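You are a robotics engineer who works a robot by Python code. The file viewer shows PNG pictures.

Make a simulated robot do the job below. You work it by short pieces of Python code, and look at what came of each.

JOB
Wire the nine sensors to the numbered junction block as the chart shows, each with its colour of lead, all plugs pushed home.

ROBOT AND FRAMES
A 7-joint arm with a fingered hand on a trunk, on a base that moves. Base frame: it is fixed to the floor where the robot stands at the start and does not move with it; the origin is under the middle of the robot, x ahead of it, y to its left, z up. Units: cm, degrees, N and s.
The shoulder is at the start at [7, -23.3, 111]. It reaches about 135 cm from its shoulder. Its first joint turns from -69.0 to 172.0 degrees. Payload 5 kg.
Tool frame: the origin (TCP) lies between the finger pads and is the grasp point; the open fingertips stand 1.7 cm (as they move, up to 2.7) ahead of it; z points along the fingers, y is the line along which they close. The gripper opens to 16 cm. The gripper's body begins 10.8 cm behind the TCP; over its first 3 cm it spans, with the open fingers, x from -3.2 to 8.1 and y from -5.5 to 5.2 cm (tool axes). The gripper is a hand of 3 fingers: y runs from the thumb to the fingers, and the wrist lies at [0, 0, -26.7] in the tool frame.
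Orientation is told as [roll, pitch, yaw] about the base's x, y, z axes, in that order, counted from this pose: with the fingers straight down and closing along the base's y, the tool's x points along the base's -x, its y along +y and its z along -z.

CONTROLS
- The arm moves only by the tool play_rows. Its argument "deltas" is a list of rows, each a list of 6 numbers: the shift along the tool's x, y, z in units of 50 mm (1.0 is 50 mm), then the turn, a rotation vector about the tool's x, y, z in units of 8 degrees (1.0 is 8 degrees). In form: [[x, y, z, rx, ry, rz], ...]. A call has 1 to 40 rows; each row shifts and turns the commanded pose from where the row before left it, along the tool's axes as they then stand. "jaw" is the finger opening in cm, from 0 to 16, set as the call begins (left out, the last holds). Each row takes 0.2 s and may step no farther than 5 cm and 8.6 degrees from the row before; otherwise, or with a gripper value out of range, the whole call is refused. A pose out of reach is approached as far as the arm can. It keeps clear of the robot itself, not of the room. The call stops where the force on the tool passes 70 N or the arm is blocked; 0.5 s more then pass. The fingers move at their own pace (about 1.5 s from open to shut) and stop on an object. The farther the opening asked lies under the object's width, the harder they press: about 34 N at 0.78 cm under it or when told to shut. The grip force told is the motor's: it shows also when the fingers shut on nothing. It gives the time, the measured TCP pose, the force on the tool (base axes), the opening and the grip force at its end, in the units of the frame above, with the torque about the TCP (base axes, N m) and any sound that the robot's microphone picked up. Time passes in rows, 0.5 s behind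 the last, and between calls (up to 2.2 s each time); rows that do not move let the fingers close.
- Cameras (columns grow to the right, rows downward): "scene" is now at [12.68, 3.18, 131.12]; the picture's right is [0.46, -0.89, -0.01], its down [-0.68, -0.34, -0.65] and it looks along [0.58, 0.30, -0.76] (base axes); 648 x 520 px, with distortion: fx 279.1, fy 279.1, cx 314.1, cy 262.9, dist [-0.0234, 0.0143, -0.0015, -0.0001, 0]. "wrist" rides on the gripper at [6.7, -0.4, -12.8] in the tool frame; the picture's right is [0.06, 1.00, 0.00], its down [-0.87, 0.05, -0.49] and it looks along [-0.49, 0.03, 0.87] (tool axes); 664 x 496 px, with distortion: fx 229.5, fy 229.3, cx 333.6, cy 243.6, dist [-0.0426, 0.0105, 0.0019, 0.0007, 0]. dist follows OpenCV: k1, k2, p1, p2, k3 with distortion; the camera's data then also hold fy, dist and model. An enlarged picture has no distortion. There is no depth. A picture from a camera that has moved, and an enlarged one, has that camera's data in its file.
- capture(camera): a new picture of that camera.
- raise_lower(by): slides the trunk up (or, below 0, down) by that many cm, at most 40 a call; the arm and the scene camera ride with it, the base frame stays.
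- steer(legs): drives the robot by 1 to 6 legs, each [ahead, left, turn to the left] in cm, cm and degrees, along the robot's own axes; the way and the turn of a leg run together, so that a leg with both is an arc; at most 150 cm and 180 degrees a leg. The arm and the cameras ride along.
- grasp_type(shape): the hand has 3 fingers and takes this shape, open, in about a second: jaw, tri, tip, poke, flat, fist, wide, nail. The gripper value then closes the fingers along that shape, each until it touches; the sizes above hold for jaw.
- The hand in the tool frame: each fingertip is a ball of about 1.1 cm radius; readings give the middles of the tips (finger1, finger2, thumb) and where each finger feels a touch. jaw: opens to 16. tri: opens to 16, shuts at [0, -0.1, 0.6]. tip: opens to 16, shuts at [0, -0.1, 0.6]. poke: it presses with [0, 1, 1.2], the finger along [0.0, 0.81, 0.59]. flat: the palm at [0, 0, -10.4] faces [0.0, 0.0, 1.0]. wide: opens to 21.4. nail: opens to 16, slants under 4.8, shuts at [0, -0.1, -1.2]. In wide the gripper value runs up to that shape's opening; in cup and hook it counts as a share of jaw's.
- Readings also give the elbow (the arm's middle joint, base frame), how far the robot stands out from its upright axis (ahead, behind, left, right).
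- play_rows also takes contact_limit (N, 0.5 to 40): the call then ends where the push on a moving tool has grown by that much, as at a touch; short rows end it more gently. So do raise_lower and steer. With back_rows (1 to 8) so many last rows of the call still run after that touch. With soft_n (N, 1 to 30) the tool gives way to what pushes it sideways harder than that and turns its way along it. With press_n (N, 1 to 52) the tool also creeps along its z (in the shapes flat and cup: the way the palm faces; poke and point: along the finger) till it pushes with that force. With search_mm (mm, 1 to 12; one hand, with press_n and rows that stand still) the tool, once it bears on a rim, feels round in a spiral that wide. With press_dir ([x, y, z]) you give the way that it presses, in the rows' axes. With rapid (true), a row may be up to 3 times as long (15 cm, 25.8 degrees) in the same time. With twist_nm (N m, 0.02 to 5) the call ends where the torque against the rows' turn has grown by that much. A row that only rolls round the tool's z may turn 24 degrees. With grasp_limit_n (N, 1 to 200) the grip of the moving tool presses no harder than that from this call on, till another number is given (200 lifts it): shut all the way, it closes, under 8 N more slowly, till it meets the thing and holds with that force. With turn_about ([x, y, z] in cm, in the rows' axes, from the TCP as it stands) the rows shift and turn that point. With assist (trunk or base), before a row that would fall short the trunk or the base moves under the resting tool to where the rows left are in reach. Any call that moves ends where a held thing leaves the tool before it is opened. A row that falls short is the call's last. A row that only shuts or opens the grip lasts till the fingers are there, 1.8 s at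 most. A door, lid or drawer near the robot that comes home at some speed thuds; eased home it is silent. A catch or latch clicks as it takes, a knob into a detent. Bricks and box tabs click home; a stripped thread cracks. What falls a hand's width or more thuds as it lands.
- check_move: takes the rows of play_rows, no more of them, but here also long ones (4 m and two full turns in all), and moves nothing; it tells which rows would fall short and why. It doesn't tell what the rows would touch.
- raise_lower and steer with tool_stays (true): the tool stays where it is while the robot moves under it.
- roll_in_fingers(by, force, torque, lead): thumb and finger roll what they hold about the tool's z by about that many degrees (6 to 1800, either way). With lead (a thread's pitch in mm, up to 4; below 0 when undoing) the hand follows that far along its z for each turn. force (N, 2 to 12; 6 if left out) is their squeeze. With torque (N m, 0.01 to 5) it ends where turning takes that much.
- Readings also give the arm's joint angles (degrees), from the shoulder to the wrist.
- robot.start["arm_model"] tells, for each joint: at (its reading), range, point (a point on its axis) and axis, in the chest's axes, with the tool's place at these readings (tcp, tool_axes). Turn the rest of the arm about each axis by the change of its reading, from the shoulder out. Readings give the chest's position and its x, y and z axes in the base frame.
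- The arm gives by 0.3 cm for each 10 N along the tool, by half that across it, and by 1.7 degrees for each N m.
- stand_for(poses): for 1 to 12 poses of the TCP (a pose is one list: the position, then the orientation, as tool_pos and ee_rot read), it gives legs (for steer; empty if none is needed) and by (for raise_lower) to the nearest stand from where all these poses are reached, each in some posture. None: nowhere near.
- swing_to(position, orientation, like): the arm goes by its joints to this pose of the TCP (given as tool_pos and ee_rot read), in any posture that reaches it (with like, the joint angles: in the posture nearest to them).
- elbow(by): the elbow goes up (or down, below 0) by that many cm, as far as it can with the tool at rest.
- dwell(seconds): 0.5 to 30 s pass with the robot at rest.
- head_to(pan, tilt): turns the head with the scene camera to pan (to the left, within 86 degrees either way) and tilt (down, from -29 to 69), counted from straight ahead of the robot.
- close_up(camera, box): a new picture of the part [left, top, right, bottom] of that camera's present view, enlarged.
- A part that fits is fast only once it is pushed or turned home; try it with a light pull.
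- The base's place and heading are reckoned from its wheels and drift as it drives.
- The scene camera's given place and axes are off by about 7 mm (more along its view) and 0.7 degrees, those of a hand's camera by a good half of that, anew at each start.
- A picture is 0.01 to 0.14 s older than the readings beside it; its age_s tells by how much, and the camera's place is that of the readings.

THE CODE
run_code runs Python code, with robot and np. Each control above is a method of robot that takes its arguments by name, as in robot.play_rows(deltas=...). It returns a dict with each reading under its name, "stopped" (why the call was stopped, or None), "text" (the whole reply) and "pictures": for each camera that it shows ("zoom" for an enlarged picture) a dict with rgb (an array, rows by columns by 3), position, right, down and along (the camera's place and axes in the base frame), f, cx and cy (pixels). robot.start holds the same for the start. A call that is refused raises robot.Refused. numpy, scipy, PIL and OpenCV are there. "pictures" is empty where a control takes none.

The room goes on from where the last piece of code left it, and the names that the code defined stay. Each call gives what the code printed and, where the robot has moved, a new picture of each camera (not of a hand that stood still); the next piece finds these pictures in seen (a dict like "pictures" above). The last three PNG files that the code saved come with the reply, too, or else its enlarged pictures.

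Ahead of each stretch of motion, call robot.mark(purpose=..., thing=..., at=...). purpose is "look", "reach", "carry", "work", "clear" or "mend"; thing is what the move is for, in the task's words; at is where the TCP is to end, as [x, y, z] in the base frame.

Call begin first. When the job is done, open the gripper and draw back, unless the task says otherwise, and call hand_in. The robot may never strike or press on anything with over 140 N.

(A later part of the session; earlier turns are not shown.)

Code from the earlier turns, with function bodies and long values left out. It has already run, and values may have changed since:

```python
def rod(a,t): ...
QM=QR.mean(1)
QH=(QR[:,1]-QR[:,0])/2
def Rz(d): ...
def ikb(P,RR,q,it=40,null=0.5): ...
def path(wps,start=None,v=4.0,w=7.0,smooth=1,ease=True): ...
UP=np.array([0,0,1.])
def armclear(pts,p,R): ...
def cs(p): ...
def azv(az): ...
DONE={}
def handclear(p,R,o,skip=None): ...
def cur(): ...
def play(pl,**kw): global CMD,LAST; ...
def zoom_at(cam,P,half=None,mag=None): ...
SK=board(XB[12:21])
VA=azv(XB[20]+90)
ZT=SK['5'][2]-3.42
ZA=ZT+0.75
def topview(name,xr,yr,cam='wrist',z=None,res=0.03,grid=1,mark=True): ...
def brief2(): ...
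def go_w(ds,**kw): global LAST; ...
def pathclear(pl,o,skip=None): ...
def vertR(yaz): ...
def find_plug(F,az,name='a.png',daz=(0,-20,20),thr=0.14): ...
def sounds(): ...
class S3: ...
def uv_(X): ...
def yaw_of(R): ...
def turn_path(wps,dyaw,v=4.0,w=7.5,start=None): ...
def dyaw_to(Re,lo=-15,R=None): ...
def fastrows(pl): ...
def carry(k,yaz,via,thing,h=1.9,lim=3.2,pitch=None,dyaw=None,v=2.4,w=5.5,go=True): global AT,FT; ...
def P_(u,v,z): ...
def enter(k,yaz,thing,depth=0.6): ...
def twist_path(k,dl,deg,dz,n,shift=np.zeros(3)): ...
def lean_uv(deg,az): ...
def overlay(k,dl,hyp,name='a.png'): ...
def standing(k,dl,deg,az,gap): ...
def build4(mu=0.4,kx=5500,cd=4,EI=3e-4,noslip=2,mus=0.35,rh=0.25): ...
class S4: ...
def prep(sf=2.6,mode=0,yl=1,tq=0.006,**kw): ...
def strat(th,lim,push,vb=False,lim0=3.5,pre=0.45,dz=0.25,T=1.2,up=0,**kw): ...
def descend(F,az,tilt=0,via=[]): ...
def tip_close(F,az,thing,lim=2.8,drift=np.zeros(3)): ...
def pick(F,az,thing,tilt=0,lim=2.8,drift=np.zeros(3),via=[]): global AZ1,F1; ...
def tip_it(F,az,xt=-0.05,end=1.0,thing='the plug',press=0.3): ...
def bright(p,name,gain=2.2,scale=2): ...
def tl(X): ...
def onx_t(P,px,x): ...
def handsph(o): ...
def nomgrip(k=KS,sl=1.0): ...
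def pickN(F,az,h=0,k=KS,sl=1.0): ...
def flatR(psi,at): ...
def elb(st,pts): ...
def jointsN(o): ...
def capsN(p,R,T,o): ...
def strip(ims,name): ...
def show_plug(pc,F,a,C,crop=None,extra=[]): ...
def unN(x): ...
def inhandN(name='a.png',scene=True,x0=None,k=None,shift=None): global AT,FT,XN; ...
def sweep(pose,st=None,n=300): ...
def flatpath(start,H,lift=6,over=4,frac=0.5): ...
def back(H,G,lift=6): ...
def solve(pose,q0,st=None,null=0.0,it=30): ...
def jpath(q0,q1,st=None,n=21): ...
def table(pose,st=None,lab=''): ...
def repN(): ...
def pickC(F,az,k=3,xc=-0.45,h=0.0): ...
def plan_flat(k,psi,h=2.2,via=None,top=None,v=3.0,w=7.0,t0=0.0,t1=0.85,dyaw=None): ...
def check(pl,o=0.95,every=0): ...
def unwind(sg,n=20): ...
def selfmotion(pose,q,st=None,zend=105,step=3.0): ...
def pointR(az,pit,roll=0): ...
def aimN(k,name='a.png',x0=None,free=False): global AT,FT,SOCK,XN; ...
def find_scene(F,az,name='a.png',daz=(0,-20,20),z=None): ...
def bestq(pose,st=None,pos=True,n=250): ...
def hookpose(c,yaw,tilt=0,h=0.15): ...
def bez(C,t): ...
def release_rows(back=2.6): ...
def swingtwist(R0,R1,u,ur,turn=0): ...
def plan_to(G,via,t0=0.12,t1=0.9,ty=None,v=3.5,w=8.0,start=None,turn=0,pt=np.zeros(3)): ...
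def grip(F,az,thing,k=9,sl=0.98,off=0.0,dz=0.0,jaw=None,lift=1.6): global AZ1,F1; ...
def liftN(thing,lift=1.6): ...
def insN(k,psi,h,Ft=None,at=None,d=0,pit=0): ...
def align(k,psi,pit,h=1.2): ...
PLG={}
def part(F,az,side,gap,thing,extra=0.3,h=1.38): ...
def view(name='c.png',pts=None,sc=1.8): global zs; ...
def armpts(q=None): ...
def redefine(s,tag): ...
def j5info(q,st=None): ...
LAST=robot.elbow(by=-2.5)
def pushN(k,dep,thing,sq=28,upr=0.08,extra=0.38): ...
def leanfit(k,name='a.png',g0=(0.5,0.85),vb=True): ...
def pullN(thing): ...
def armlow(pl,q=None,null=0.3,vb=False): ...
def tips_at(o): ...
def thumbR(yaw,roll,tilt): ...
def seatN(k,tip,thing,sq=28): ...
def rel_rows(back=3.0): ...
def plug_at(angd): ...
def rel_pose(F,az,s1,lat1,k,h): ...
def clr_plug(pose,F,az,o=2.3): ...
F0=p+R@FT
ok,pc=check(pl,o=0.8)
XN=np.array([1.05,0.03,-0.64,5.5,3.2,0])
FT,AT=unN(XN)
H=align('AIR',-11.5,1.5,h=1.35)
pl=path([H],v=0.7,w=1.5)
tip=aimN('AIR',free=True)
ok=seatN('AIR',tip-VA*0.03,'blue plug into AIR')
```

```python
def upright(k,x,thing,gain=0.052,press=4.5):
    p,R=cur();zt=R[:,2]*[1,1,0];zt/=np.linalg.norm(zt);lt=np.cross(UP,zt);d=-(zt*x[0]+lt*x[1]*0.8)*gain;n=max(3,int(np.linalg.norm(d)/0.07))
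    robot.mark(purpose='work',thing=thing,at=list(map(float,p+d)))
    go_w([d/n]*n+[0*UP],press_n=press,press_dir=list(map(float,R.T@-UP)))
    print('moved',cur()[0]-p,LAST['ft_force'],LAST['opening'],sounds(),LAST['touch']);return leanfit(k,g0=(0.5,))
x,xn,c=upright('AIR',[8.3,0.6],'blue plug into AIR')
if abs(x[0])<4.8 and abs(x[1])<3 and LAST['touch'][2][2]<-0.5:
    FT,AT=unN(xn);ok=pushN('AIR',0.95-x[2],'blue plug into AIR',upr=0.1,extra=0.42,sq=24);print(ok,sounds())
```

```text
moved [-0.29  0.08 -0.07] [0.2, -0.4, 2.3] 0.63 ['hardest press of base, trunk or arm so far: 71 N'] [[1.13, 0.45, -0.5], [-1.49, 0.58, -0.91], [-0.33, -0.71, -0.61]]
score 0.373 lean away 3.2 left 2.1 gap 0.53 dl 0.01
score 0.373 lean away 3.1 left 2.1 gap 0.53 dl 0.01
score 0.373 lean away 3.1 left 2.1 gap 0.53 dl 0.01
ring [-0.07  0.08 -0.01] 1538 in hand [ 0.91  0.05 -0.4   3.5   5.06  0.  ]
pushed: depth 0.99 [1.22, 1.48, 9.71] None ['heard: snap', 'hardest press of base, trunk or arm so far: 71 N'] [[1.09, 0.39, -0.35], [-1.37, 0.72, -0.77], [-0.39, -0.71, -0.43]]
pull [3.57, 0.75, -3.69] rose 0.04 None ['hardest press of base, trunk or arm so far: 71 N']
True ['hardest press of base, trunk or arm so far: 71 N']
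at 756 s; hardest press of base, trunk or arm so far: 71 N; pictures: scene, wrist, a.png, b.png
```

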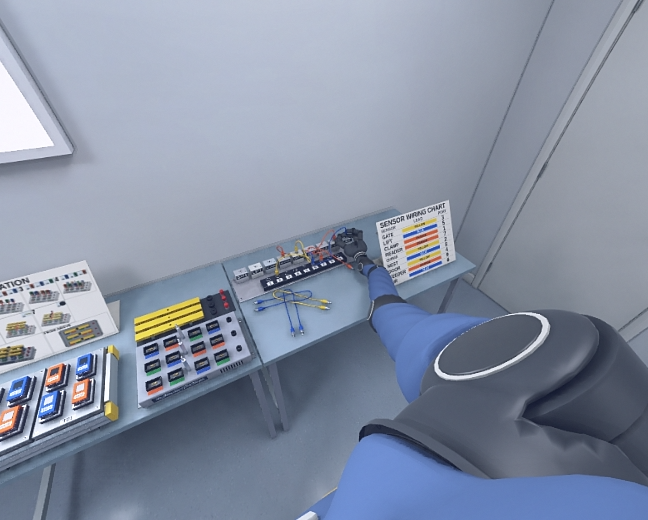

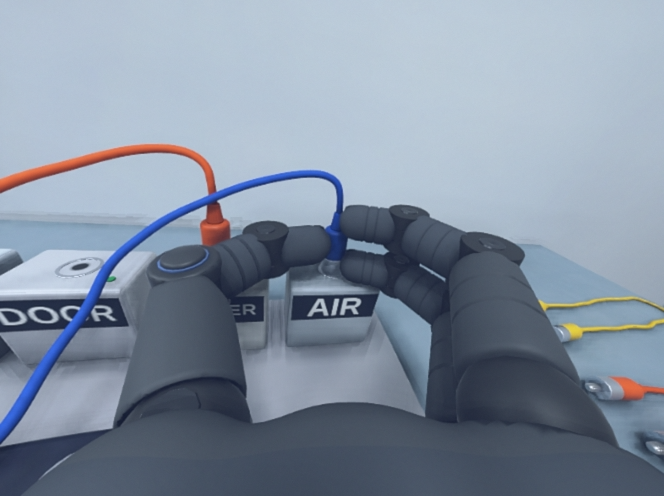

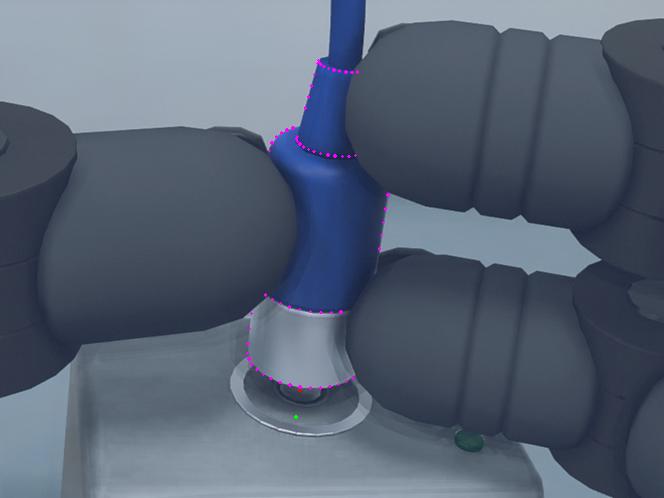

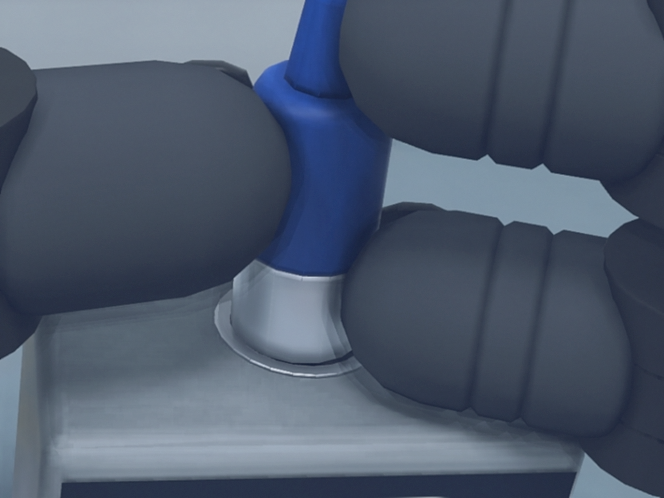

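```python
for n,sh in (('bB1',[-3.8,0,0]),('bA1',[0,0,0]),('yF1',[0,0,0]),('bB2',[-4,0,0])):
    F,az=PLG[n];print(n,F,round(az),bestq(pickN(F+sh,az,k=8)),bestq(pickN(F+sh,az,h=4.5,k=3)));table(pickN(F+sh,az,k=8))
FTn,ATn=unN([1.05,0.05,-0.72,7,1.0])
D0=dict(DONE)
def trial_ins(k,psis,pits=(2,),add=()):
    for a_ in add: DONE[a_]='x'
    for psi in psis:
        for pit in pits:
            H=insN(k,psi,0.08,FTn,ATn,pit=pit);b_=bestq(H);c=handclear(*H,0.9);s=''
            if b_ is not None: s='m%d cl%d sw%d q%s j5 %s'%(b_[0],b_[1],b_[2],b_[3].astype(int).tolist(),j5info(b_[3])[:2])
            print(k,psi,pit,'plugs',c['plugs'],'blk',c['block'],'sens',c['sens'],'chart',c['chart'],s)
trial_ins('5',(-25,-21));trial_ins('NEST',(-4,0,4),(2,7),add=('5',));trial_ins('DOOR',(-11,-6,0),(2,8),add=('NEST',));trial_ins('LIFT',(-5,-12),add=('DOOR',))
trial_ins('4',(-18,-21,-24),add=('LIFT',));trial_ins('8',(12,16,20),add=('4',));trial_ins('9',(8,12,16),add=('8',));trial_ins('CLAMP',(-4,0,4),add=('9',));trial_ins('3',(-48,-55),add=('CLAMP',));trial_ins('1',(-22,),add=('3',));trial_ins('GATE',(-10,-20),add=('1',))
DONE.clear();DONE.update(D0)
```

```text
bB1 [34.55 72.58 84.75] 86 (10, 55, 168, array([  23.,    9.,   -5.,   78.,   44., -104.,  154.]), array([-17.,  58., 104.])) (3, 55, 168, array([  22.,   10.,   -3.,   84.,   33., -109.,  169.]), array([-17.,  57., 104.]))
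 20:1/55/z152 40:21/51/z146 60:28/50/z143 80:17/47/z136 100:6/45/z129 140:6/55/z106 160:11/55/z103 180:11/51/z103 200:2/47/z107
bA1 [17.03 61.35 84.75] 172 (8, 49, 179, array([   8.,    3.,   15.,   98.,    1., -107.,   93.]), array([-31.,  58.,  99.])) (3, 50, 181, array([  10.,    2.,   17.,  102.,   -2., -112.,  100.]), array([-30.,  59.,  99.]))
 40:20/47/z147 60:29/46/z144 80:16/44/z135 100:3/43/z126 140:4/49/z101 160:8/49/z99 180:8/49/z99 200:3/47/z101
yF1 [24.78 43.84 84.75] -120 (10, 33, 179, array([  14.,    8.,   28.,   89.,    2., -105.,   11.]), array([-25.,  54., 101.])) (5, 34, 179, array([  15.,    8.,   28.,   92.,    1., -109.,   17.]), array([-24.,  54., 101.]))
 40:12/33/z147 60:20/33/z138 80:18/33/z137 100:5/31/z128 140:5/33/z103 160:10/33/z101 180:10/33/z101 200:5/32/z103
bB2 [37.91 72.08 84.75] 87 (13, 54, 172, array([  25.,    7.,   -0.,   74.,   35., -102.,  157.]), array([-15.,  60., 105.])) (5, 54, 162, array([  27.,   12.,   -9.,   76.,   52., -109.,  152.]), array([-13.,  56., 107.]))
 20:1/54/z151 40:22/51/z146 60:27/50/z144 80:18/47/z137 100:7/45/z129 140:5/54/z108 160:13/54/z105 180:13/51/z104 200:0/46/z109
5 -25 2 plugs 0.8 blk 0.18 sens 4.08 chart 27.41 m43 cl39 sw143 q[13, 22, -13, 65, 41, -6, 111] j5 (array([15.9, 56.7, 89.6]), 29)
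5 -21 2 plugs 0.5 blk 0.18 sens 4.39 chart 27.11 m46 cl37 sw140 q[11, 24, -13, 66, 37, -5, 113] j5 (array([14.6, 53.8, 89. ]), 31)
NEST -4 2 plugs 0.06 blk 1.39 sens 0.26 chart 18.65 m52 cl23 sw138 q[18, 30, -5, 55, 10, 11, 116] j5 (array([23.9, 39.9, 94.8]), 34)
NEST -4 7 plugs 0.4 blk 2.44 sens 0.29 chart 18.54 m54 cl23 sw136 q[17, 32, -5, 58, 7, 4, 117] j5 (array([23.9, 38.3, 96.9]), 35)
NEST 0 2 plugs 0.36 blk 1.39 sens 0.26 chart 16.86 m51 cl21 sw132 q[18, 33, -9, 54, 9, 13, 120] j5 (array([23.8, 37.7, 94.9]), 39)
NEST 0 7 plugs 0.7 blk 2.44 sens 0.29 chart 16.77 m51 cl21 sw130 q[18, 35, -10, 56, 6, 7, 121] j5 (array([24.4, 36.6, 97. ]), 40)
NEST 4 2 plugs 0.05 blk 1.39 sens 0.26 chart 15.1 m46 cl20 sw124 q[19, 37, -15, 52, 10, 16, 126] j5 (array([24.2, 34.7, 95.4]), 46)
NEST 4 7 plugs 0.45 blk 2.44 sens 0.29 chart 15.03 m44 cl19 sw122 q[19, 39, -17, 55, 7, 10, 127] j5 (array([24.6, 34.6, 97.6]), 47)
DOOR -11 2 plugs -0.48 blk 1.39 sens 0.26 chart 14.92 m45 cl19 sw127 q[20, 35, -15, 50, 21, 8, 127] j5 (array([24.4, 36.6, 94. ]), 45)
DOOR -11 8 plugs -0.15 blk 2.65 sens 0.3 chart 14.68 m44 cl19 sw125 q[19, 37, -15, 54, 16, 0, 128] j5 (array([24.5, 35.7, 96.4]), 45)
DOOR -6 2 plugs -0.74 blk 1.39 sens 0.26 chart 12.68 m39 cl17 sw120 q[21, 38, -20, 48, 20, 11, 132] j5 (array([24.6, 33.9, 94.3]), 50)
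DOOR -6 8 plugs 0.12 blk 2.65 sens 0.3 chart 12.47 m48 cl17 sw129 q[19, 36, -9, 53, 8, 5, 123] j5 (array([25.2, 33.7, 97.5]), 41)
DOOR 0 2 plugs -0.8 blk 1.39 sens 0.26 chart 10.02 m31 cl15 sw110 q[23, 42, -29, 45, 21, 15, 140] j5 (array([24.6, 30.4, 94.6]), 59)
DOOR 0 8 plugs 0.06 blk 2.65 sens 0.3 chart 9.85 m33 cl14 sw256 q[48, 10, 102, 43, -45, -37, 20] j5 (array([26.1, 35. , 93.6]), 65)
LIFT -5 2 plugs 1.45 blk 1.83 sens 0.26 chart 46.91 m47 cl48 sw130 q[24, 25, -35, 61, 36, -7, 121] j5 (array([20.1, 65.7, 92.1]), 39)
LIFT -12 2 plugs 1.87 blk 2.17 sens 0.26 chart 47.96 m42 cl52 sw137 q[24, 20, -31, 59, 41, -9, 116] j5 (array([19.8, 70.1, 91.5]), 34)
4 -18 2 plugs 0.28 blk 0.18 sens 4.62 chart 30.9 m45 cl40 sw141 q[11, 23, -14, 68, 37, -4, 112] j5 (array([14.1, 56.4, 89.6]), 29)
4 -21 2 plugs 0.05 blk 0.18 sens 4.39 chart 31.12 m44 cl42 sw143 q[12, 22, -14, 67, 40, -5, 111] j5 (array([14.7, 57.7, 89.6]), 28)
4 -24 2 plugs -0.36 blk 0.18 sens 4.16 chart 31.37 m42 cl43 sw146 q[13, 19, -13, 66, 42, -5, 108] j5 (array([14.9, 60.9, 89.3]), 26)
8 12 2 plugs 0.03 blk 0.26 sens 4.93 chart 4.64 m30 cl9 sw101 q[13, 46, -27, 51, 19, 27, 142] j5 (array([17. , 24.9, 91.9]), 63)
8 16 2 plugs 0.32 blk 0.26 sens 4.63 chart 2.87 m30 cl7 sw100 q[15, 47, -28, 49, 16, 32, 142] j5 (array([18.6, 23.4, 93.4]), 65)
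8 20 2 plugs 0.62 blk 0.26 sens 4.34 chart 1.1 m33 cl6 sw102 q[16, 46, -26, 46, 10, 38, 139] j5 (array([19.3, 22.5, 93.2]), 64)
9 8 2 plugs -0.27 blk 0.26 sens 5.21 chart 2.02 m28 cl7 sw101 q[14, 46, -26, 48, 20, 26, 143] j5 (array([17.7, 23. , 92.2]), 64)
9 12 2 plugs 0.03 blk 0.26 sens 4.91 chart 0.25 m34 cl5 sw106 q[14, 45, -21, 46, 12, 32, 138] j5 (array([18.2, 21.5, 92.7]), 61)
9 16 2 plugs 0.32 blk 0.26 sens 4.61 chart -1.53 m28 cl3 sw100 q[17, 47, -28, 42, 16, 37, 143] j5 (array([18.9, 19.5, 93.1]), 67)
CLAMP -4 2 plugs 0.57 blk 1.39 sens 0.26 chart 39.49 m49 cl44 sw134 q[20, 26, -24, 62, 28, -2, 119] j5 (array([20.7, 58.6, 92.7]), 35)
CLAMP 0 2 plugs 0.88 blk 1.39 sens 0.26 chart 37.68 m50 cl42 sw130 q[20, 28, -26, 62, 25, 1, 121] j5 (array([20.7, 56.9, 92.6]), 38)
CLAMP 4 2 plugs 0.78 blk 1.39 sens 0.26 chart 35.89 m51 cl40 sw131 q[19, 29, -23, 62, 19, 4, 120] j5 (array([21.1, 53.8, 93.1]), 38)
3 -48 2 plugs 0.22 blk -0.93 sens 2.44 chart 38.05 m23 cl56 sw181 q[26, 1, 3, 50, 59, 7, 94] j5 (array([22. , 77.3, 91.3]), 14)
3 -55 2 plugs 0.76 blk -1.21 sens 1.89 chart 38.37 m20 cl59 sw189 q[33, -3, 10, 41, 63, 14, 95] j5 (array([25.6, 81.8, 93.3]), 19)
1 -22 2 plugs 0.58 blk 0.26 sens 4.31 chart 43.81 m36 cl56 sw154 q[16, 13, -18, 66, 47, -5, 104] j5 (array([13.8, 72.6, 90.1]), 21)
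GATE -10 2 plugs 1.47 blk 3.34 sens 0.26 chart 54.3 m40 cl56 sw137 q[27, 18, -37, 58, 44, -10, 116] j5 (array([19.5, 75.9, 92.1]), 35)
GATE -20 2 plugs 2.09 blk 3.73 sens 0.26 chart 55.05 m31 cl62 sw154 q[28, 9, -26, 53, 49, -6, 107] j5 (array([20.4, 82.4, 93. ]), 24)
at 756 s; hardest press of base, trunk or arm so far: 71 N; pictures: none, as the robot has not moved
```

```python
PS={}
for n,sh in (('bB1',[-3.8,0,0]),('bA1',[0,0,0]),('yF1',[0,0,0])):
    F,az=PLG[n];PS[n]=pickN(F+sh,az,h=3,k=6)
for k,psi,pit in (('5',-22,2),('4',-18,2),('8',15,2),('9',11,2),('3',-52,5),('1',-22,2),('DOOR',-7,7),('NEST',0,5),('LIFT',-12,2),('GATE',-15,2)): PS[k]=insN(k,psi,0.08,FTn,ATn,pit=pit)
q0={}
for k,g in PS.items():
    sw,m,cl,q,pts=sweep(g,n=300);ok=(q[:,6]>0)&(q[:,1]<90);i=np.where(ok)[0][np.abs(sw[ok]-175).argmin()];q0[k]=q[i]
def low_elbow(poses,qs,st):
    ca=Rz(st[2]);cp=np.array([st[0],st[1],110.9+st[3]])+ca@[0.8,-0.8,0]
    P=np.array([ca.T@(p-cp) for p,R in poses]);RR=np.array([ca.T@R for p,R in poses]);q,e,pts=ikb(P,RR,np.array(qs),it=14,null=0.15)
    return q,e,pts@ca.T+cp
ks=list(PS)
for st in [(-58.64,76.69,19.9,44),(-62,77,19.9,44),(-64.5,77,19.9,44),(-67,77,19.9,44),(-64.5,72,19.9,44),(-67,72,19.9,44),(-64.5,74.6,19.9,44),(-67,74,19.9,40)]:
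    q,e,pts=low_elbow([PS[k] for k in ks],[q0[k] for k in ks],st);m=(QH-np.abs(q-QM)).min(1)
    print(st,' '.join('%s:m%d%s%s'%(k,m[i],'/z%.1f'%pts[i,4,2] if k[0].isdigit() else '','/E%.1f'%e[i] if e[i]>0.1 else '') for i,k in enumerate(ks)))
```

```text
(-58.64, 76.69, 19.9, 44) bB1:m5 bA1:m5 yF1:m8 5:m29/z91.6 4:m30/z91.4 8:m32/z92.9 9:m32/z93.3 3:m19/z92.5 1:m26/z91.2 DOOR:m42 NEST:m40 LIFT:m27 GATE:m25
(-62, 77, 19.9, 44) bB1:m7 bA1:m6 yF1:m9 5:m30/z91.8 4:m31/z91.7 8:m20/z93.8 9:m16/z94.7 3:m20/z93.0 1:m26/z91.4 DOOR:m38 NEST:m41 LIFT:m28 GATE:m25
(-64.5, 77, 19.9, 44) bB1:m8 bA1:m7 yF1:m10 5:m31/z92.1 4:m31/z91.9 8:m14/z96.0 9:m13/z96.5 3:m18/z93.8 1:m26/z91.7 DOOR:m30 NEST:m33 LIFT:m28 GATE:m25
(-67, 77, 19.9, 44) bB1:m8 bA1:m8 yF1:m12 5:m32/z92.3 4:m32/z92.1 8:m9/z96.7 9:m2/z96.2/E0.6 3:m12/z97.4 1:m27/z91.9 DOOR:m15 NEST:m22 LIFT:m28 GATE:m25
(-64.5, 72, 19.9, 44) bB1:m6 bA1:m7 yF1:m10 5:m29/z92.1 4:m29/z91.9 8:m20/z93.6 9:m17/z94.3 3:m14/z96.5 1:m24/z91.9 DOOR:m35 NEST:m37 LIFT:m25 GATE:m22
(-67, 72, 19.9, 44) bB1:m7 bA1:m8 yF1:m11 5:m29/z92.4 4:m29/z92.2 8:m13/z95.9 9:m12/z96.3 3:m12/z98.7 1:m24/z92.1 DOOR:m25 NEST:m28 LIFT:m26 GATE:m22
(-64.5, 74.6, 19.9, 44) bB1:m7 bA1:m7 yF1:m10 5:m30/z92.1 4:m30/z91.9 8:m14/z94.8 9:m14/z95.6 3:m13/z94.9 1:m25/z91.8 DOOR:m32 NEST:m35 LIFT:m27 GATE:m24
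(-67, 74, 19.9, 40) bB1:m6 bA1:m4 yF1:m7 5:m30/z91.5 4:m31/z91.3 8:m20/z93.3 9:m16/z94.1 3:m16/z93.9 1:m26/z91.2 DOOR:m34 NEST:m37 LIFT:m27 GATE:m24
at 756 s; hardest press of base, trunk or arm so far: 71 N; pictures: none, as the robot has not moved
```

```python
COL='b'
for n in ('bB1','bB2','bA1','bA2'):
    F,az,_=find_scene(*PLG[n],None,daz=(0,));PLG[n]=(F,az)
zs=cs(zoom_at('scene',[P_(-17,20,ZT),P_(-30,4,ZT)]));bright(zs,'a.png',1.2,2.0)
topview('b.png',(10,46),(38,80),cam='scene',res=0.04,grid=5,mark=False)
F,az=PLG['bB1'];a=azv(az);l=np.cross(UP,a)
T8=np.array([[1.49,5.11,0.67],[-1.5,4.98,0.63],[0.04,-5.27,0.54]])
Rv=vertR(az+90+16);t=F-a*1.5-l*1.72;t[2]=ZT+4.2;G=(t-Rv@T8[2],Rv)
p,R=cur();zb=R[:,2]*[1,1,0]
rl=[(p,R),(p-UP*0.15-VA*0.08,R),(p-zb*0.3-VA*0.1,R),(p+UP*0.3-zb*1.4,R),(p+UP*0.9-zb*3.2,R)]
pl=plan_to(G,[rl[-1][0]-zb*12+UP*4,np.array([33,30,104.]),np.array([30,55,100.]),G[0]+UP*5+[0,-3,0]],t0=0.12,t1=0.97,start=rl[-1],v=3.8,w=7.5)
print([handclear(*x,1.6,skip='AIR')['plugs'] for x in rl]);armlow(rl+pl[1:]);check(rl+pl[1:],o=1.6,every=3)
```

```text
plug [34.07 72.58 84.75] az 88.0 score 0.30 uv [-20.3  28.5]
plug [38.08 72.11 84.75] az 87.0 score 0.31 uv [-16.4  27.5]
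plug [17.06 61.39 84.75] az 173.0 score 0.28 uv [-38.6  19.4]
plug [16.79 57.93 84.75] az 172.6 score 0.28 uv [-39.3  16. ]
[-0.15, -0.11, 0.11, 0.51, 1.9]
j5 low 94.1 margin 4(j6) chart 6.1 err 0.0 q [  23.   11.   -5.   84.   38. -110.  150.] elbow [-17.  56. 105.]
25 rows {'table': 2.38, 'wall': 16.92, 'sens': -0.03, 'block': 0.66, 'chart': 1.61, 'plugs': -0.15} | every row is in reach
0 [61.5 19.4 92.4] [ 34.  30.  48.  21. -32.  20.  64.] e0.0 elb [ -6.  39. 116.] ([49.7, 7.8, 6.2, 7.5], 27.4)
3 [60.1 19.5 92.7] [ 30.  26.  50.  30. -32.  16.  67.] e0.0 elb [ -9.  41. 113.] ([51.2, 9.0, 6.4, 7.0], 28.7)
6 [53.1 20.4 95.1] [ 21.  17.  56.  55. -33.   5.  72.] e0.0 elb [-17.  46. 106.] ([57.2, 15.2, 8.7, 6.8], 35.7)
9 [43.2 24.1 98.9] [ 14.   6.  60.  81. -35. -13.  84.] e0.0 elb [-26.  54. 101.] ([66.7, 26.7, 19.9, 10.0], 45.0)
12 [ 35.8  31.9 101.7] [ 12.  -2.  58. 102. -35. -42. 104.] e0.0 elb [-30.  61. 100.] ([74.1, 37.9, 32.5, 20.6], 50.6)
15 [ 32.1  42.  101.7] [ 12.  -7.  48. 112. -21. -66. 113.] e0.0 elb [-31.  66. 100.] ([78.3, 45.9, 41.2, 30.9], 51.5)
18 [30.7 52.7 99.4] [  8.   4.  20. 111.  12. -85. 124.] e0.0 elb [-31.  56.  99.] ([71.9, 51.9, 47.3, 40.1], 49.2)
21 [30.5 62.  95.7] [  14.   12.    3.  102.   27. -101.  141.] e0.0 elb [-24.  52. 102.] ([64.2, 55.5, 51.7, 47.9], 45.4)
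24 [30.6 68.8 90.2] [  22.   12.   -4.   86.   36. -111.  151.] e0.0 elb [-17.  55. 105.] ([62.1, 57.7, 54.5, 53.6], 41.3)
25 [30.6 69.8 88.7] [  23.   11.   -5.   84.   38. -110.  150.] e0.0 elb [-17.  56. 105.] ([62.6, 58.4, 55.3, 54.6], 41.0)
at 756 s; hardest press of base, trunk or arm so far: 71 N; pictures: scene, wrist, a.png, b.png
```

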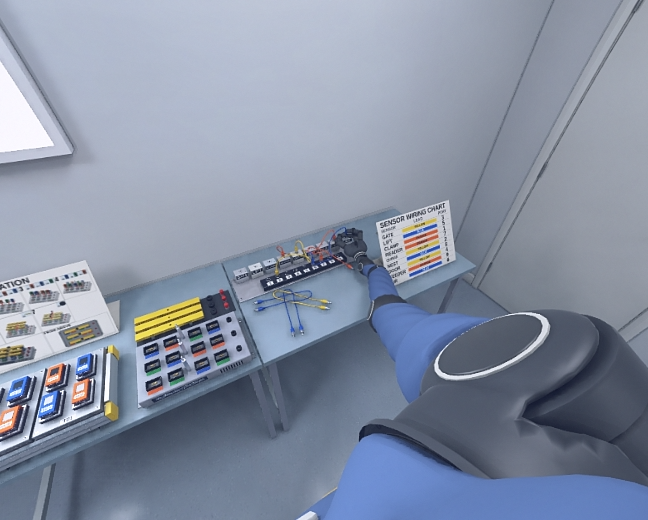

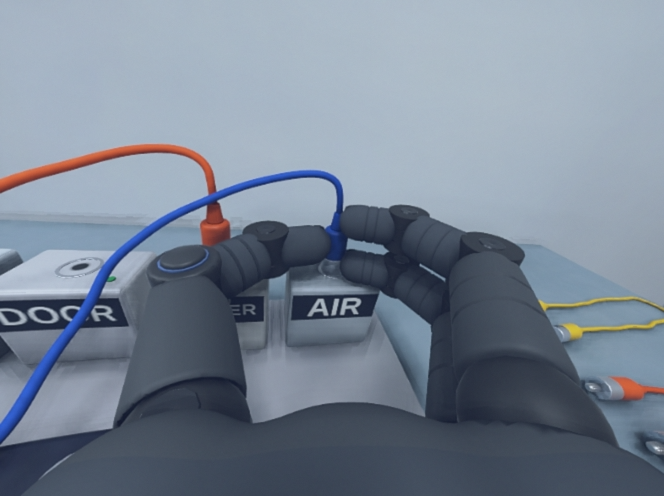

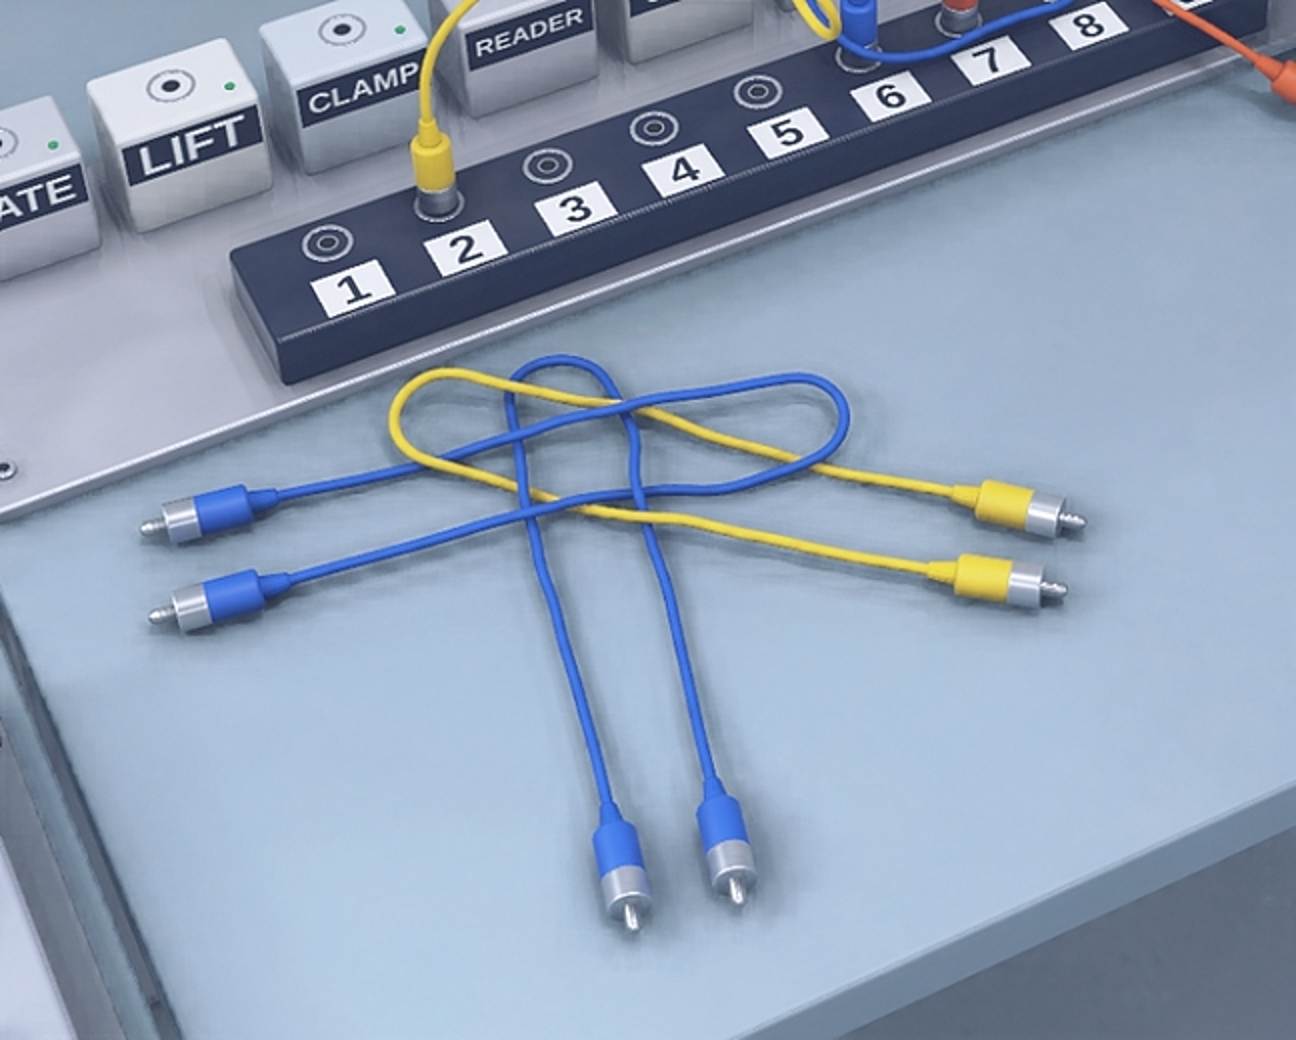

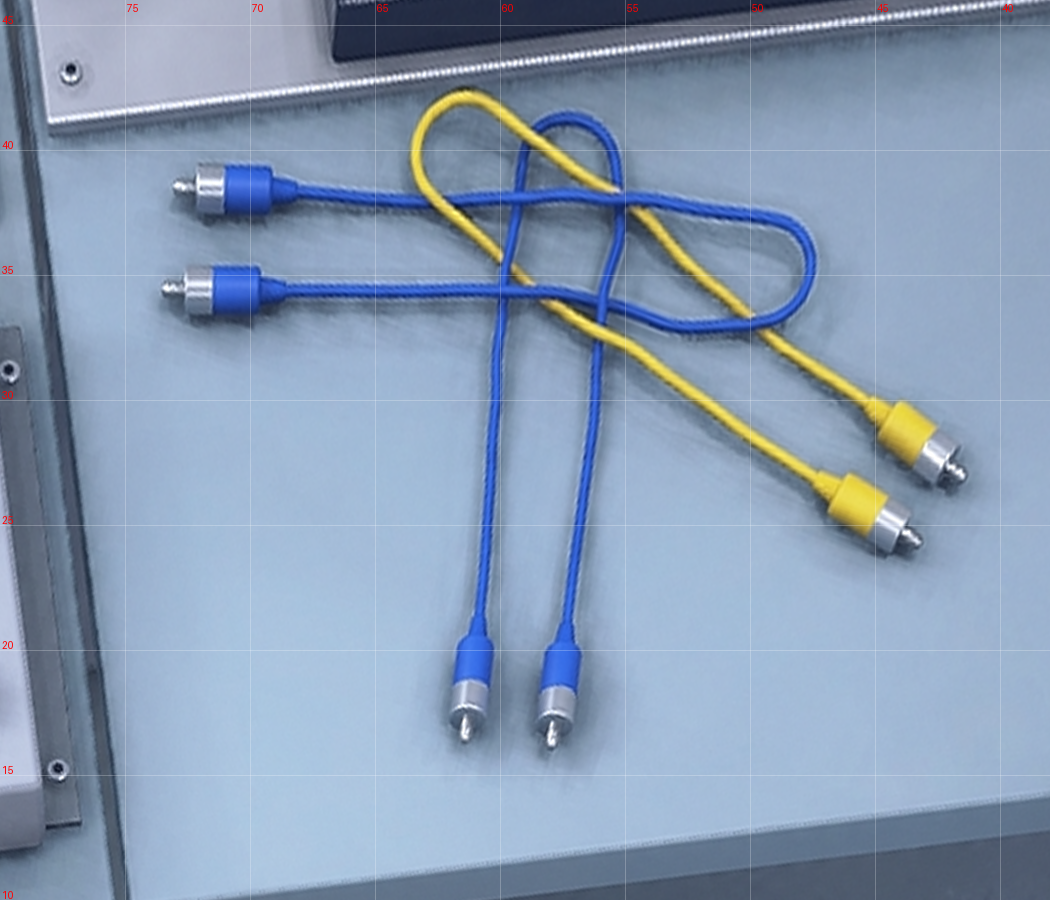

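```python
F,az=PLG['bB2'];a=azv(az);l=np.cross(UP,a)
Rv=vertR(az+90+7);Rv=rod(Rv[:,0],np.radians(5))@Rv;print((T8@Rv.T).round(2))
t=F-a*1.0+l*2.0;t[2]=ZT+4.0;G=(t-Rv@T8[1],Rv)
pl=plan_to(G,[rl[-1][0]-zb*11+UP*4+[0,2.5,0],np.array([33,32,104.]),np.array([30,55,101.]),G[0]+UP*6+[-3,-2,0]],t0=0.12,t1=0.97,start=rl[-1],v=3.8,w=7.5)
armlow(rl+pl[1:]);ok,pc=check(rl+pl[1:],o=1.6);print(pathclear(pl[6:],8))
if ok and pc['chart']>1.5 and (T8@Rv.T)[2,2]>(T8@Rv.T)[1,2]+0.5:
    robot.mark(purpose='clear',thing='blue plug in AIR',at=list(map(float,rl[-1][0])))
    play(rl,jaw=1.6,grasp_limit_n=12,contact_limit=12)
    if not LAST['stopped']:
        robot.mark(purpose='reach',thing='blue plug for LIFT',at=list(map(float,G[0])))
        play(pl[:9]);play(pl[8:],jaw=8,grasp_limit_n=200)
        COL='b';F,az=find_plug(*PLG['bB1'],'a.png',daz=(0,));PLG['bB1']=(F,az);F,az=find_plug(*PLG['bB2'],'a.png',daz=(0,));PLG['bB2']=(F,az);F1,AZ1=F,az;repN();view()
```

```text
[[-4.92 -1.83 -1.11]
 [-5.    1.16 -1.06]
 [ 5.29  0.33 -0.08]]
j5 low 94.1 margin 13(j6) chart 6.1 err 0.0 q [ 33.   8.  -2.  68.  48. -99. 146.] elbow [ -9.  61. 109.]
26 rows {'table': 2.38, 'wall': 16.92, 'sens': -0.03, 'block': 0.66, 'chart': 1.65, 'plugs': -0.15} | every row is in reach
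{'table': 4.6, 'wall': 22.65, 'sens': 3.6, 'block': 3.45, 'chart': 3.44, 'plugs': 9.05}
t 758.8 stop None pos [58.18 19.66 93.83] err [-0.16  0.01  0.54] ang 0.2 F [-1.5, 0.5, -0.5] open 1.58 grip 0.0 q [27.4, 22.0, 54.4, 40.5, -33.1, 10.3, 66.6] elb [-11.71, 43.58, 110.15]
    torque: [-0.04, -0.03, -0.02] | fingertips: [[1.43, 1.82, -1.14], [-1.45, 1.81, -1.23], [0.01, -1.99, -1.3]] | joints allow a turn about the tool's z of: [190.0, -360.0] | hardest press of base, trunk or arm so far: 71 N
t 761.6 stop None pos [ 36.57  33.38 102.04] err [0.   0.46 0.37] ang 0.4 F [0.2, -0.3, -0.4] open 1.58 grip 0.0 q [15.8, -5.9, 61.6, 101.9, -35.7, -39.8, 99.4] elb [-28.53, 65.49, 100.59]
    torque: [0.01, 0.02, -0.01] | fingertips: [[1.43, 1.82, -1.14], [-1.45, 1.81, -1.23], [0.01, -1.99, -1.3]] | joints allow a turn about the tool's z of: [240.0, -350.0] | hardest press of base, trunk or arm so far: 71 N
t 766.0 stop None pos [41.07 70.11 89.2 ] err [0.04 0.05 0.13] ang 0.4 F [-0.7, -0.1, -0.7] open 8.02 grip 0.0 q [31.4, 8.0, -1.0, 70.6, 39.4, -99.0, 154.0] elb [-10.87, 60.84, 109.01]
    torque: [-0.03, 0.01, -0.01] | fingertips: [[1.55, 4.99, 0.66], [-1.49, 4.89, 0.56], [0.02, -5.14, 0.57]] | joints allow a turn about the tool's z of: [50.0, -360.0] | hardest press of base, trunk or arm so far: 71 N
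plug [35.39 72.44 84.75] az 40.7 score 0.04 u -19.0
Traceback (most recent call last):
  File "code382", line 12, in <module>
    COL='b';F,az=find_plug(*PLG['bB1'],'a.png',daz=(0,));PLG['bB1']=(F,az);F,az=find_plug(*PLG['bB2'],'a.png',daz=(0,));PLG['bB2']=(F,az);F1,AZ1=F,az;repN();view()
                 ~~~~~~~~~^^^^^^^^^^^^^^^^^^^^^^^^^^^^^^
  File "code140", line 12, in find_plug
    if sc<thr: raise RuntimeError('plug not found')
               ^^^^^^^^^^^^^^^^^^^^^^^^^^^^^^^^^^^^
RuntimeError: plug not found
at 766 s; hardest press of base, trunk or arm so far: 71 N; pictures: scene, wrist, a.png
```

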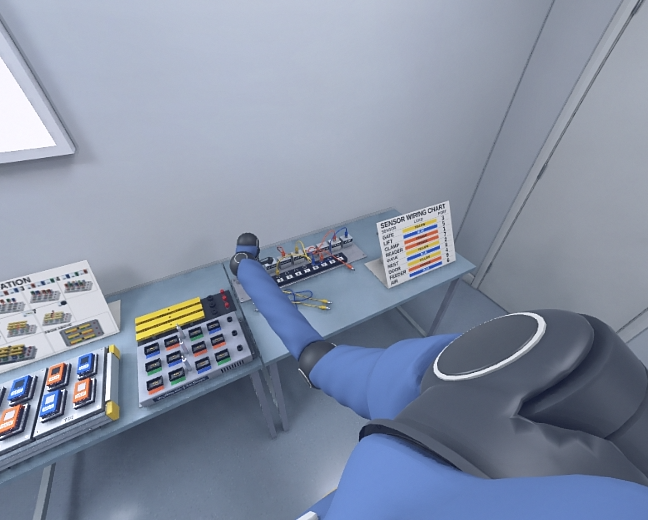

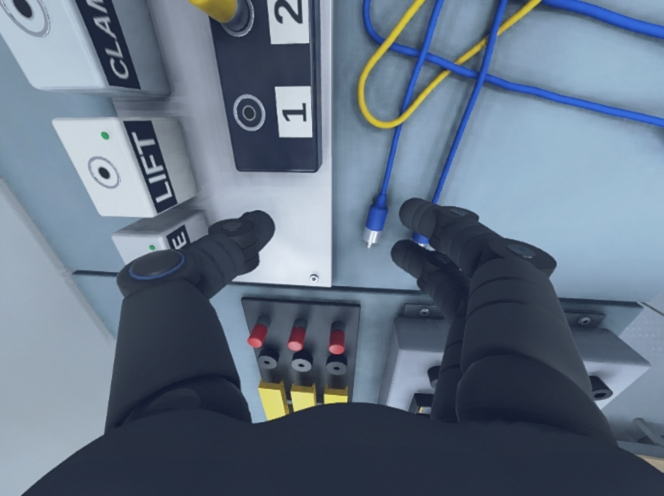

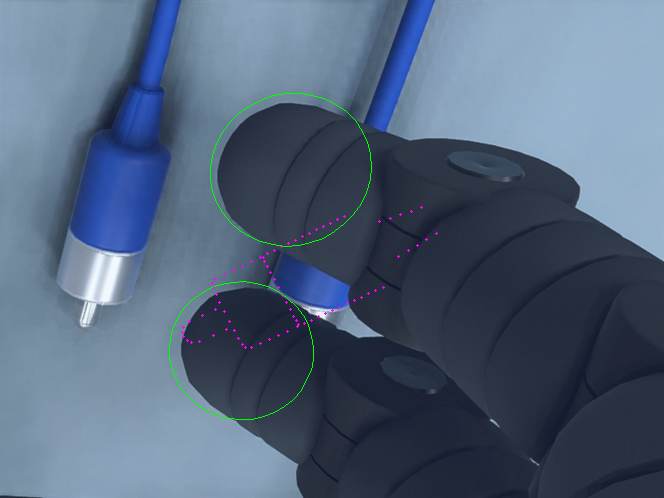

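```python
COL='b';F,az=find_plug(*PLG['bB2'],'a.png',daz=(0,));PLG['bB2']=(F,az);F1,AZ1=F,az;repN()
if part(F,az,+1,3.9,'the blue plug',extra=0.7):
    F,az=find_plug(F,az,'a.png',daz=(0,));PLG['bB2']=(F,az);F1,AZ1=F,az;repN();topview('b.png',(24,48),(58,80),z=ZA,res=0.035,grid=2);view()
```

```text
plug [38.12 72.19 84.75] az 87.8 score 0.25 u -16.3
lateral [ 1.69  1.93 -8.17] s [4.05 1.02 1.43] h [4.1  4.19 5.09] skew 6.3
shift 3.6
t 768.9 None h [1.35 1.44 2.32] p [37.48 70.38 86.44] F [0.3, 1.1, 0.3] op 8.02 0.1 tips [[1.55, 4.99, 0.66], [-1.49, 4.89, 0.56], [0.02, -5.14, 0.57]] touch None
t 769.9 None h [3.37 3.4  4.04] p [38.03 70.28 86.49] F [0.2, 0.0, 0.6] op 3.11 0.0 tips [[1.47, 2.45, -1.1], [-1.52, 2.52, -1.16], [0.04, -3.08, -1.3]] touch None
plug [38.09 72.2  84.75] az 87.2 score 0.26 u -16.3
lateral [ 2.31  2.74 -2.97] s [3.67 0.71 1.59] h [3.38 3.41 4.05] skew 6.8
at 770 s; hardest press of base, trunk or arm so far: 71 N; pictures: scene, wrist, a.png, b.png, c.png
```

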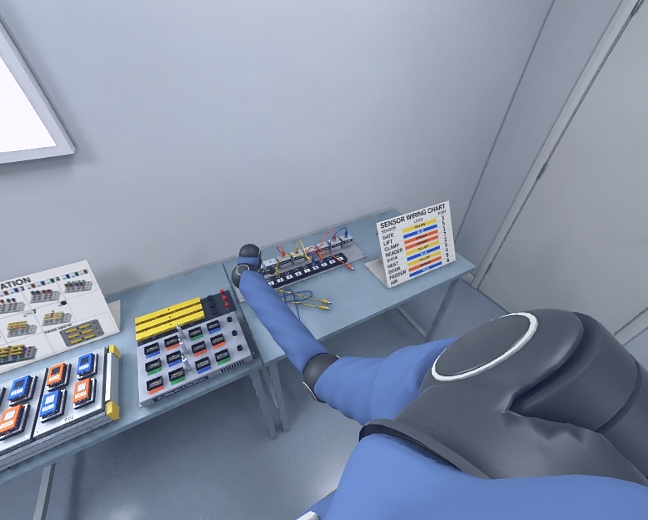

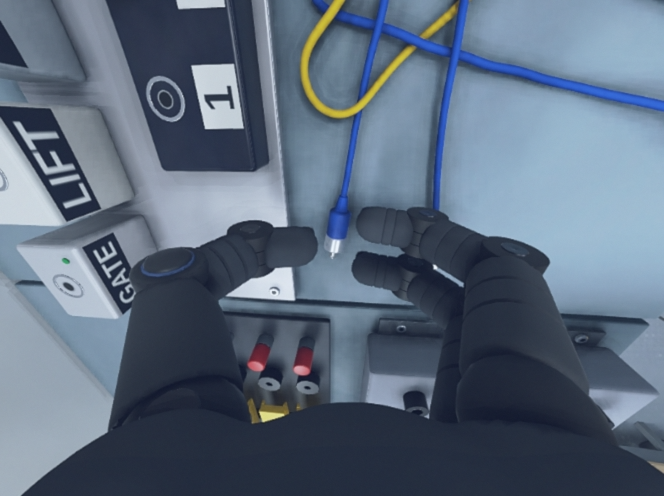

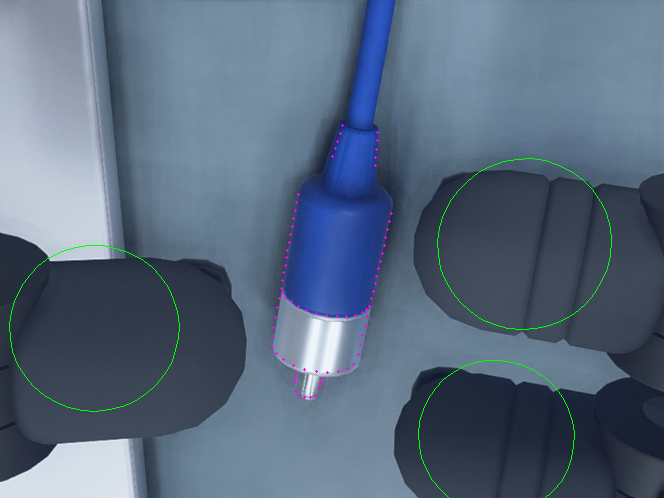

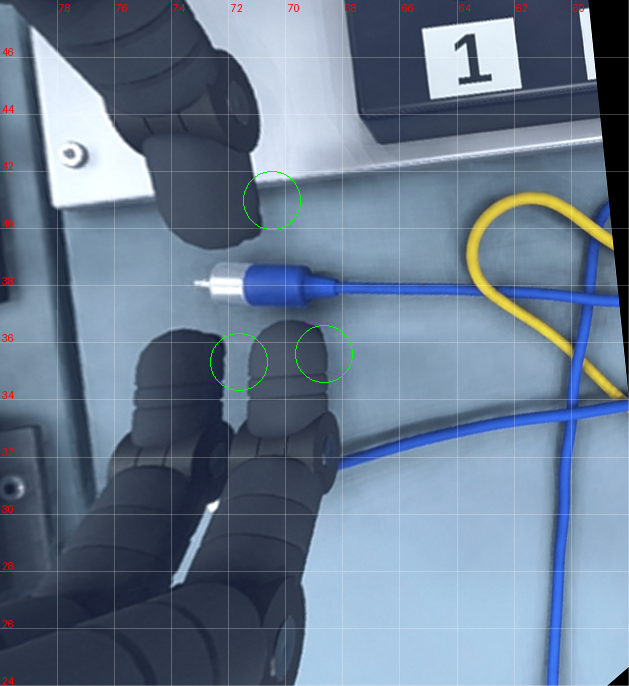

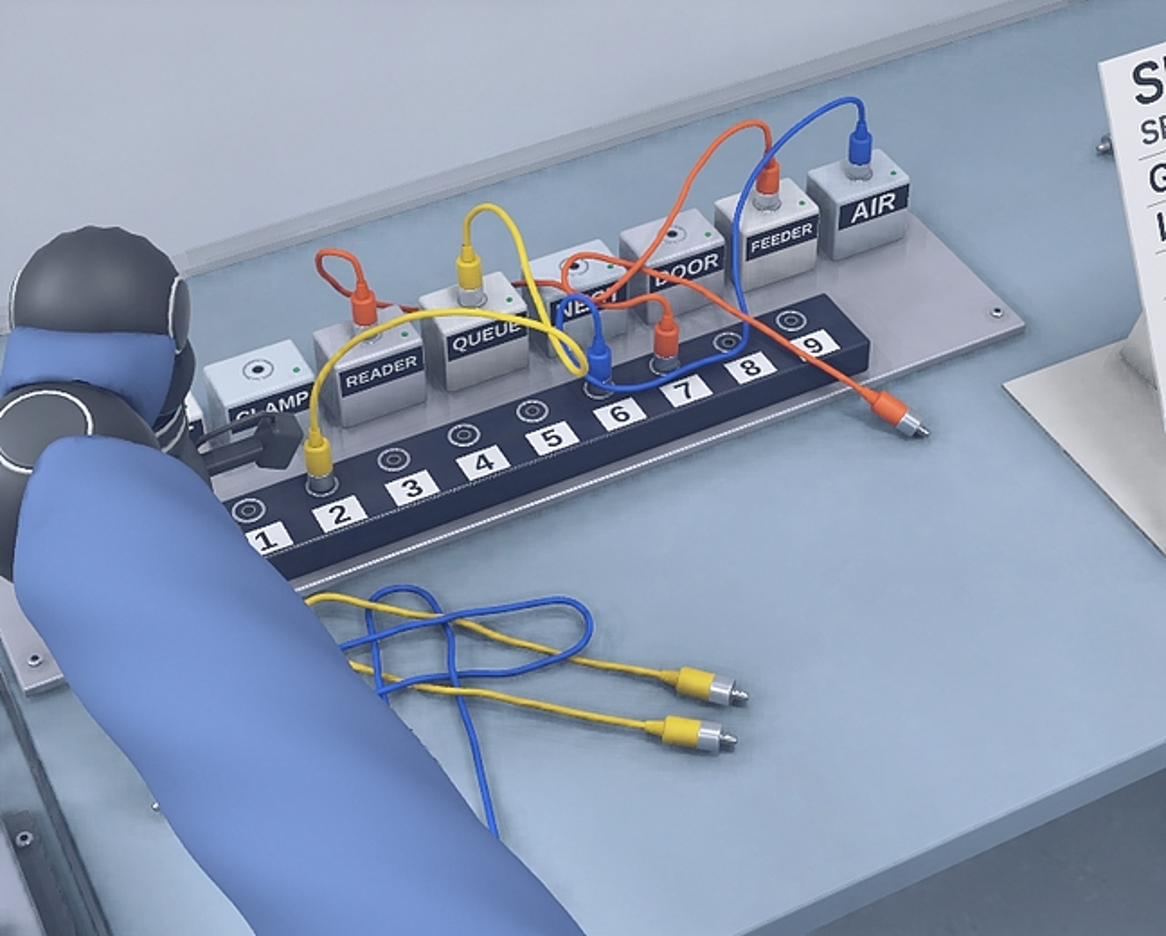

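```python
ok=grip(F,az,'blue plug for LIFT',k=10,sl=1.03,off=0.0);print(ok,LAST['touch'],LAST['opening'],LAST['joint angles'])
```

```text
lateral [ 1.76  2.11 -2.38] s [4.07 1.14 1.9 ] h [1.66 1.71 1.87] skew 10.0
  F [0.2, -0.3, 5.2] [None, None, [-0.01, -3.5, -0.52]] None
plug [38.12 72.3  84.75] az 87.1 score 0.25 u -16.3
  pressed h [1.52 1.57 1.74] [-0.8, -2.6, 5.2] [False, False, True]
t 775.3 None h [1.35 1.39 1.54] p [38.04 70.02 84.18] F [-0.13, -0.54, 3.21] op 0.66 4.5 tips [[1.45, 1.38, -1.18], [-1.4, 1.32, -1.21], [0.0, -1.63, -1.37]] touch [[1.45, 0.52, -0.72], [-1.29, 0.47, -0.86], [-0.22, -0.65, -0.75]]
plug [38.08 72.1  84.75] az 89.9 score 0.14 u -16.4
lateral [ 1.22  1.52 -1.59] s [3.7  0.86 1.88] h [1.35 1.39 1.54] skew 7.2
grip doubtful
False [[1.45, 0.52, -0.72], [-1.29, 0.47, -0.86], [-0.22, -0.65, -0.75]] 0.66 [30.3, 6.8, 0.4, 66.8, 38.9, -99.2, 150.3]
at 776 s; hardest press of base, trunk or arm so far: 71 N; pictures: scene, wrist, b.png
```

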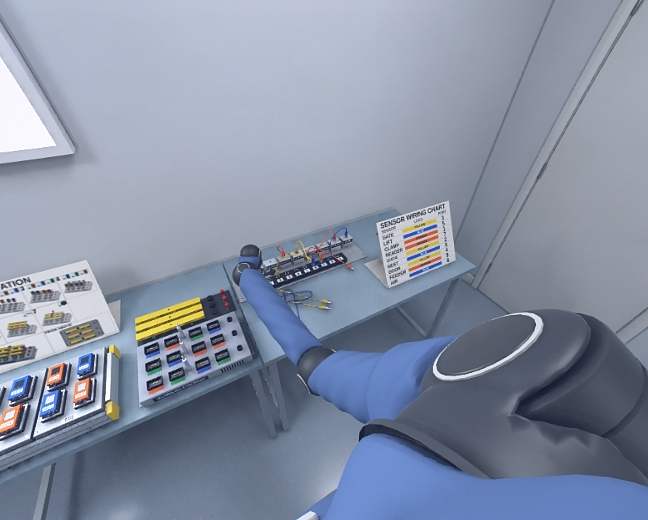

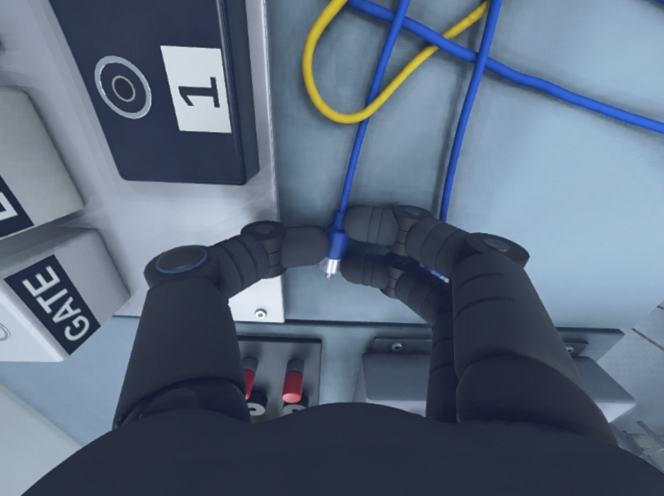

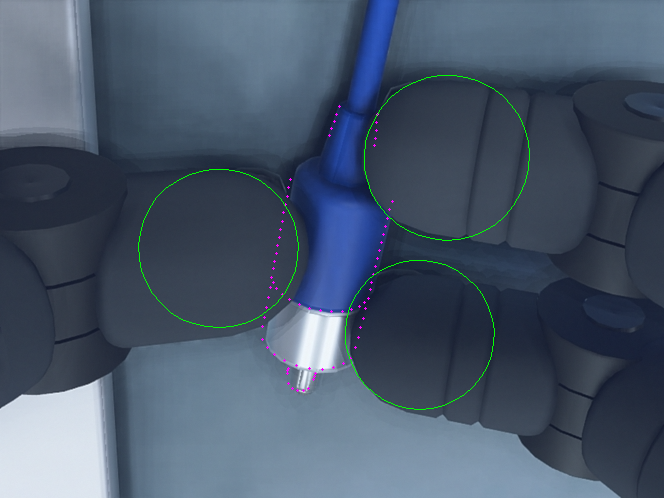

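```python
p,R=cur();l=np.cross(UP,azv(89))
robot.mark(purpose='mend',thing='blue plug, clear of the plate for a deeper grip',at=list(map(float,p+l*2.9)))
go_w([l*0.3+UP*0.2,l*0.7,l*0.7,l*0.7-UP*0.1,l*0.5-UP*0.15],contact_limit=8);brief2()
if not LAST['stopped']:
    go_w([0*UP,0*UP],jaw=2.0,grasp_limit_n=200);brief2()
    F,az=find_plug(F+l*2.9,az+4,'a.png',daz=(0,-8,8),thr=0.1);F1,AZ1=F,az;repN();topview('b.png',(24,48),(58,80),z=ZA,res=0.035,grid=2)
```

```text
t 777.3 None h [1.31 1.34 1.39] p [35.4  70.02 84.13] F [1.3, 0.5, 3.3] op 0.66 4.9 tips [[1.49, 1.2, -1.19], [-1.4, 1.32, -1.21], [-0.02, -1.55, -1.26]] touch [[1.4, 0.41, -0.68], [-1.49, 0.49, -0.88], [-0.36, -0.8, -0.62]]
t 779.3 None h [1.49 1.47 1.46] p [35.28 70.22 84.24] F [0.01, 0.35, 0.73] op 1.83 0.0 tips [[1.52, 2.0, -1.25], [-1.49, 2.08, -1.22], [0.04, -2.19, -1.23]] touch None
plug [35.06 72.26 84.75] az 100.2 score 0.23 u -19.4
lateral [ 2.22  2.14 -2.05] s [3.47 0.46 2.21] h [1.49 1.47 1.46] skew -3.0
at 779 s; hardest press of base, trunk or arm so far: 71 N; pictures: scene, wrist, a.png, b.png
```

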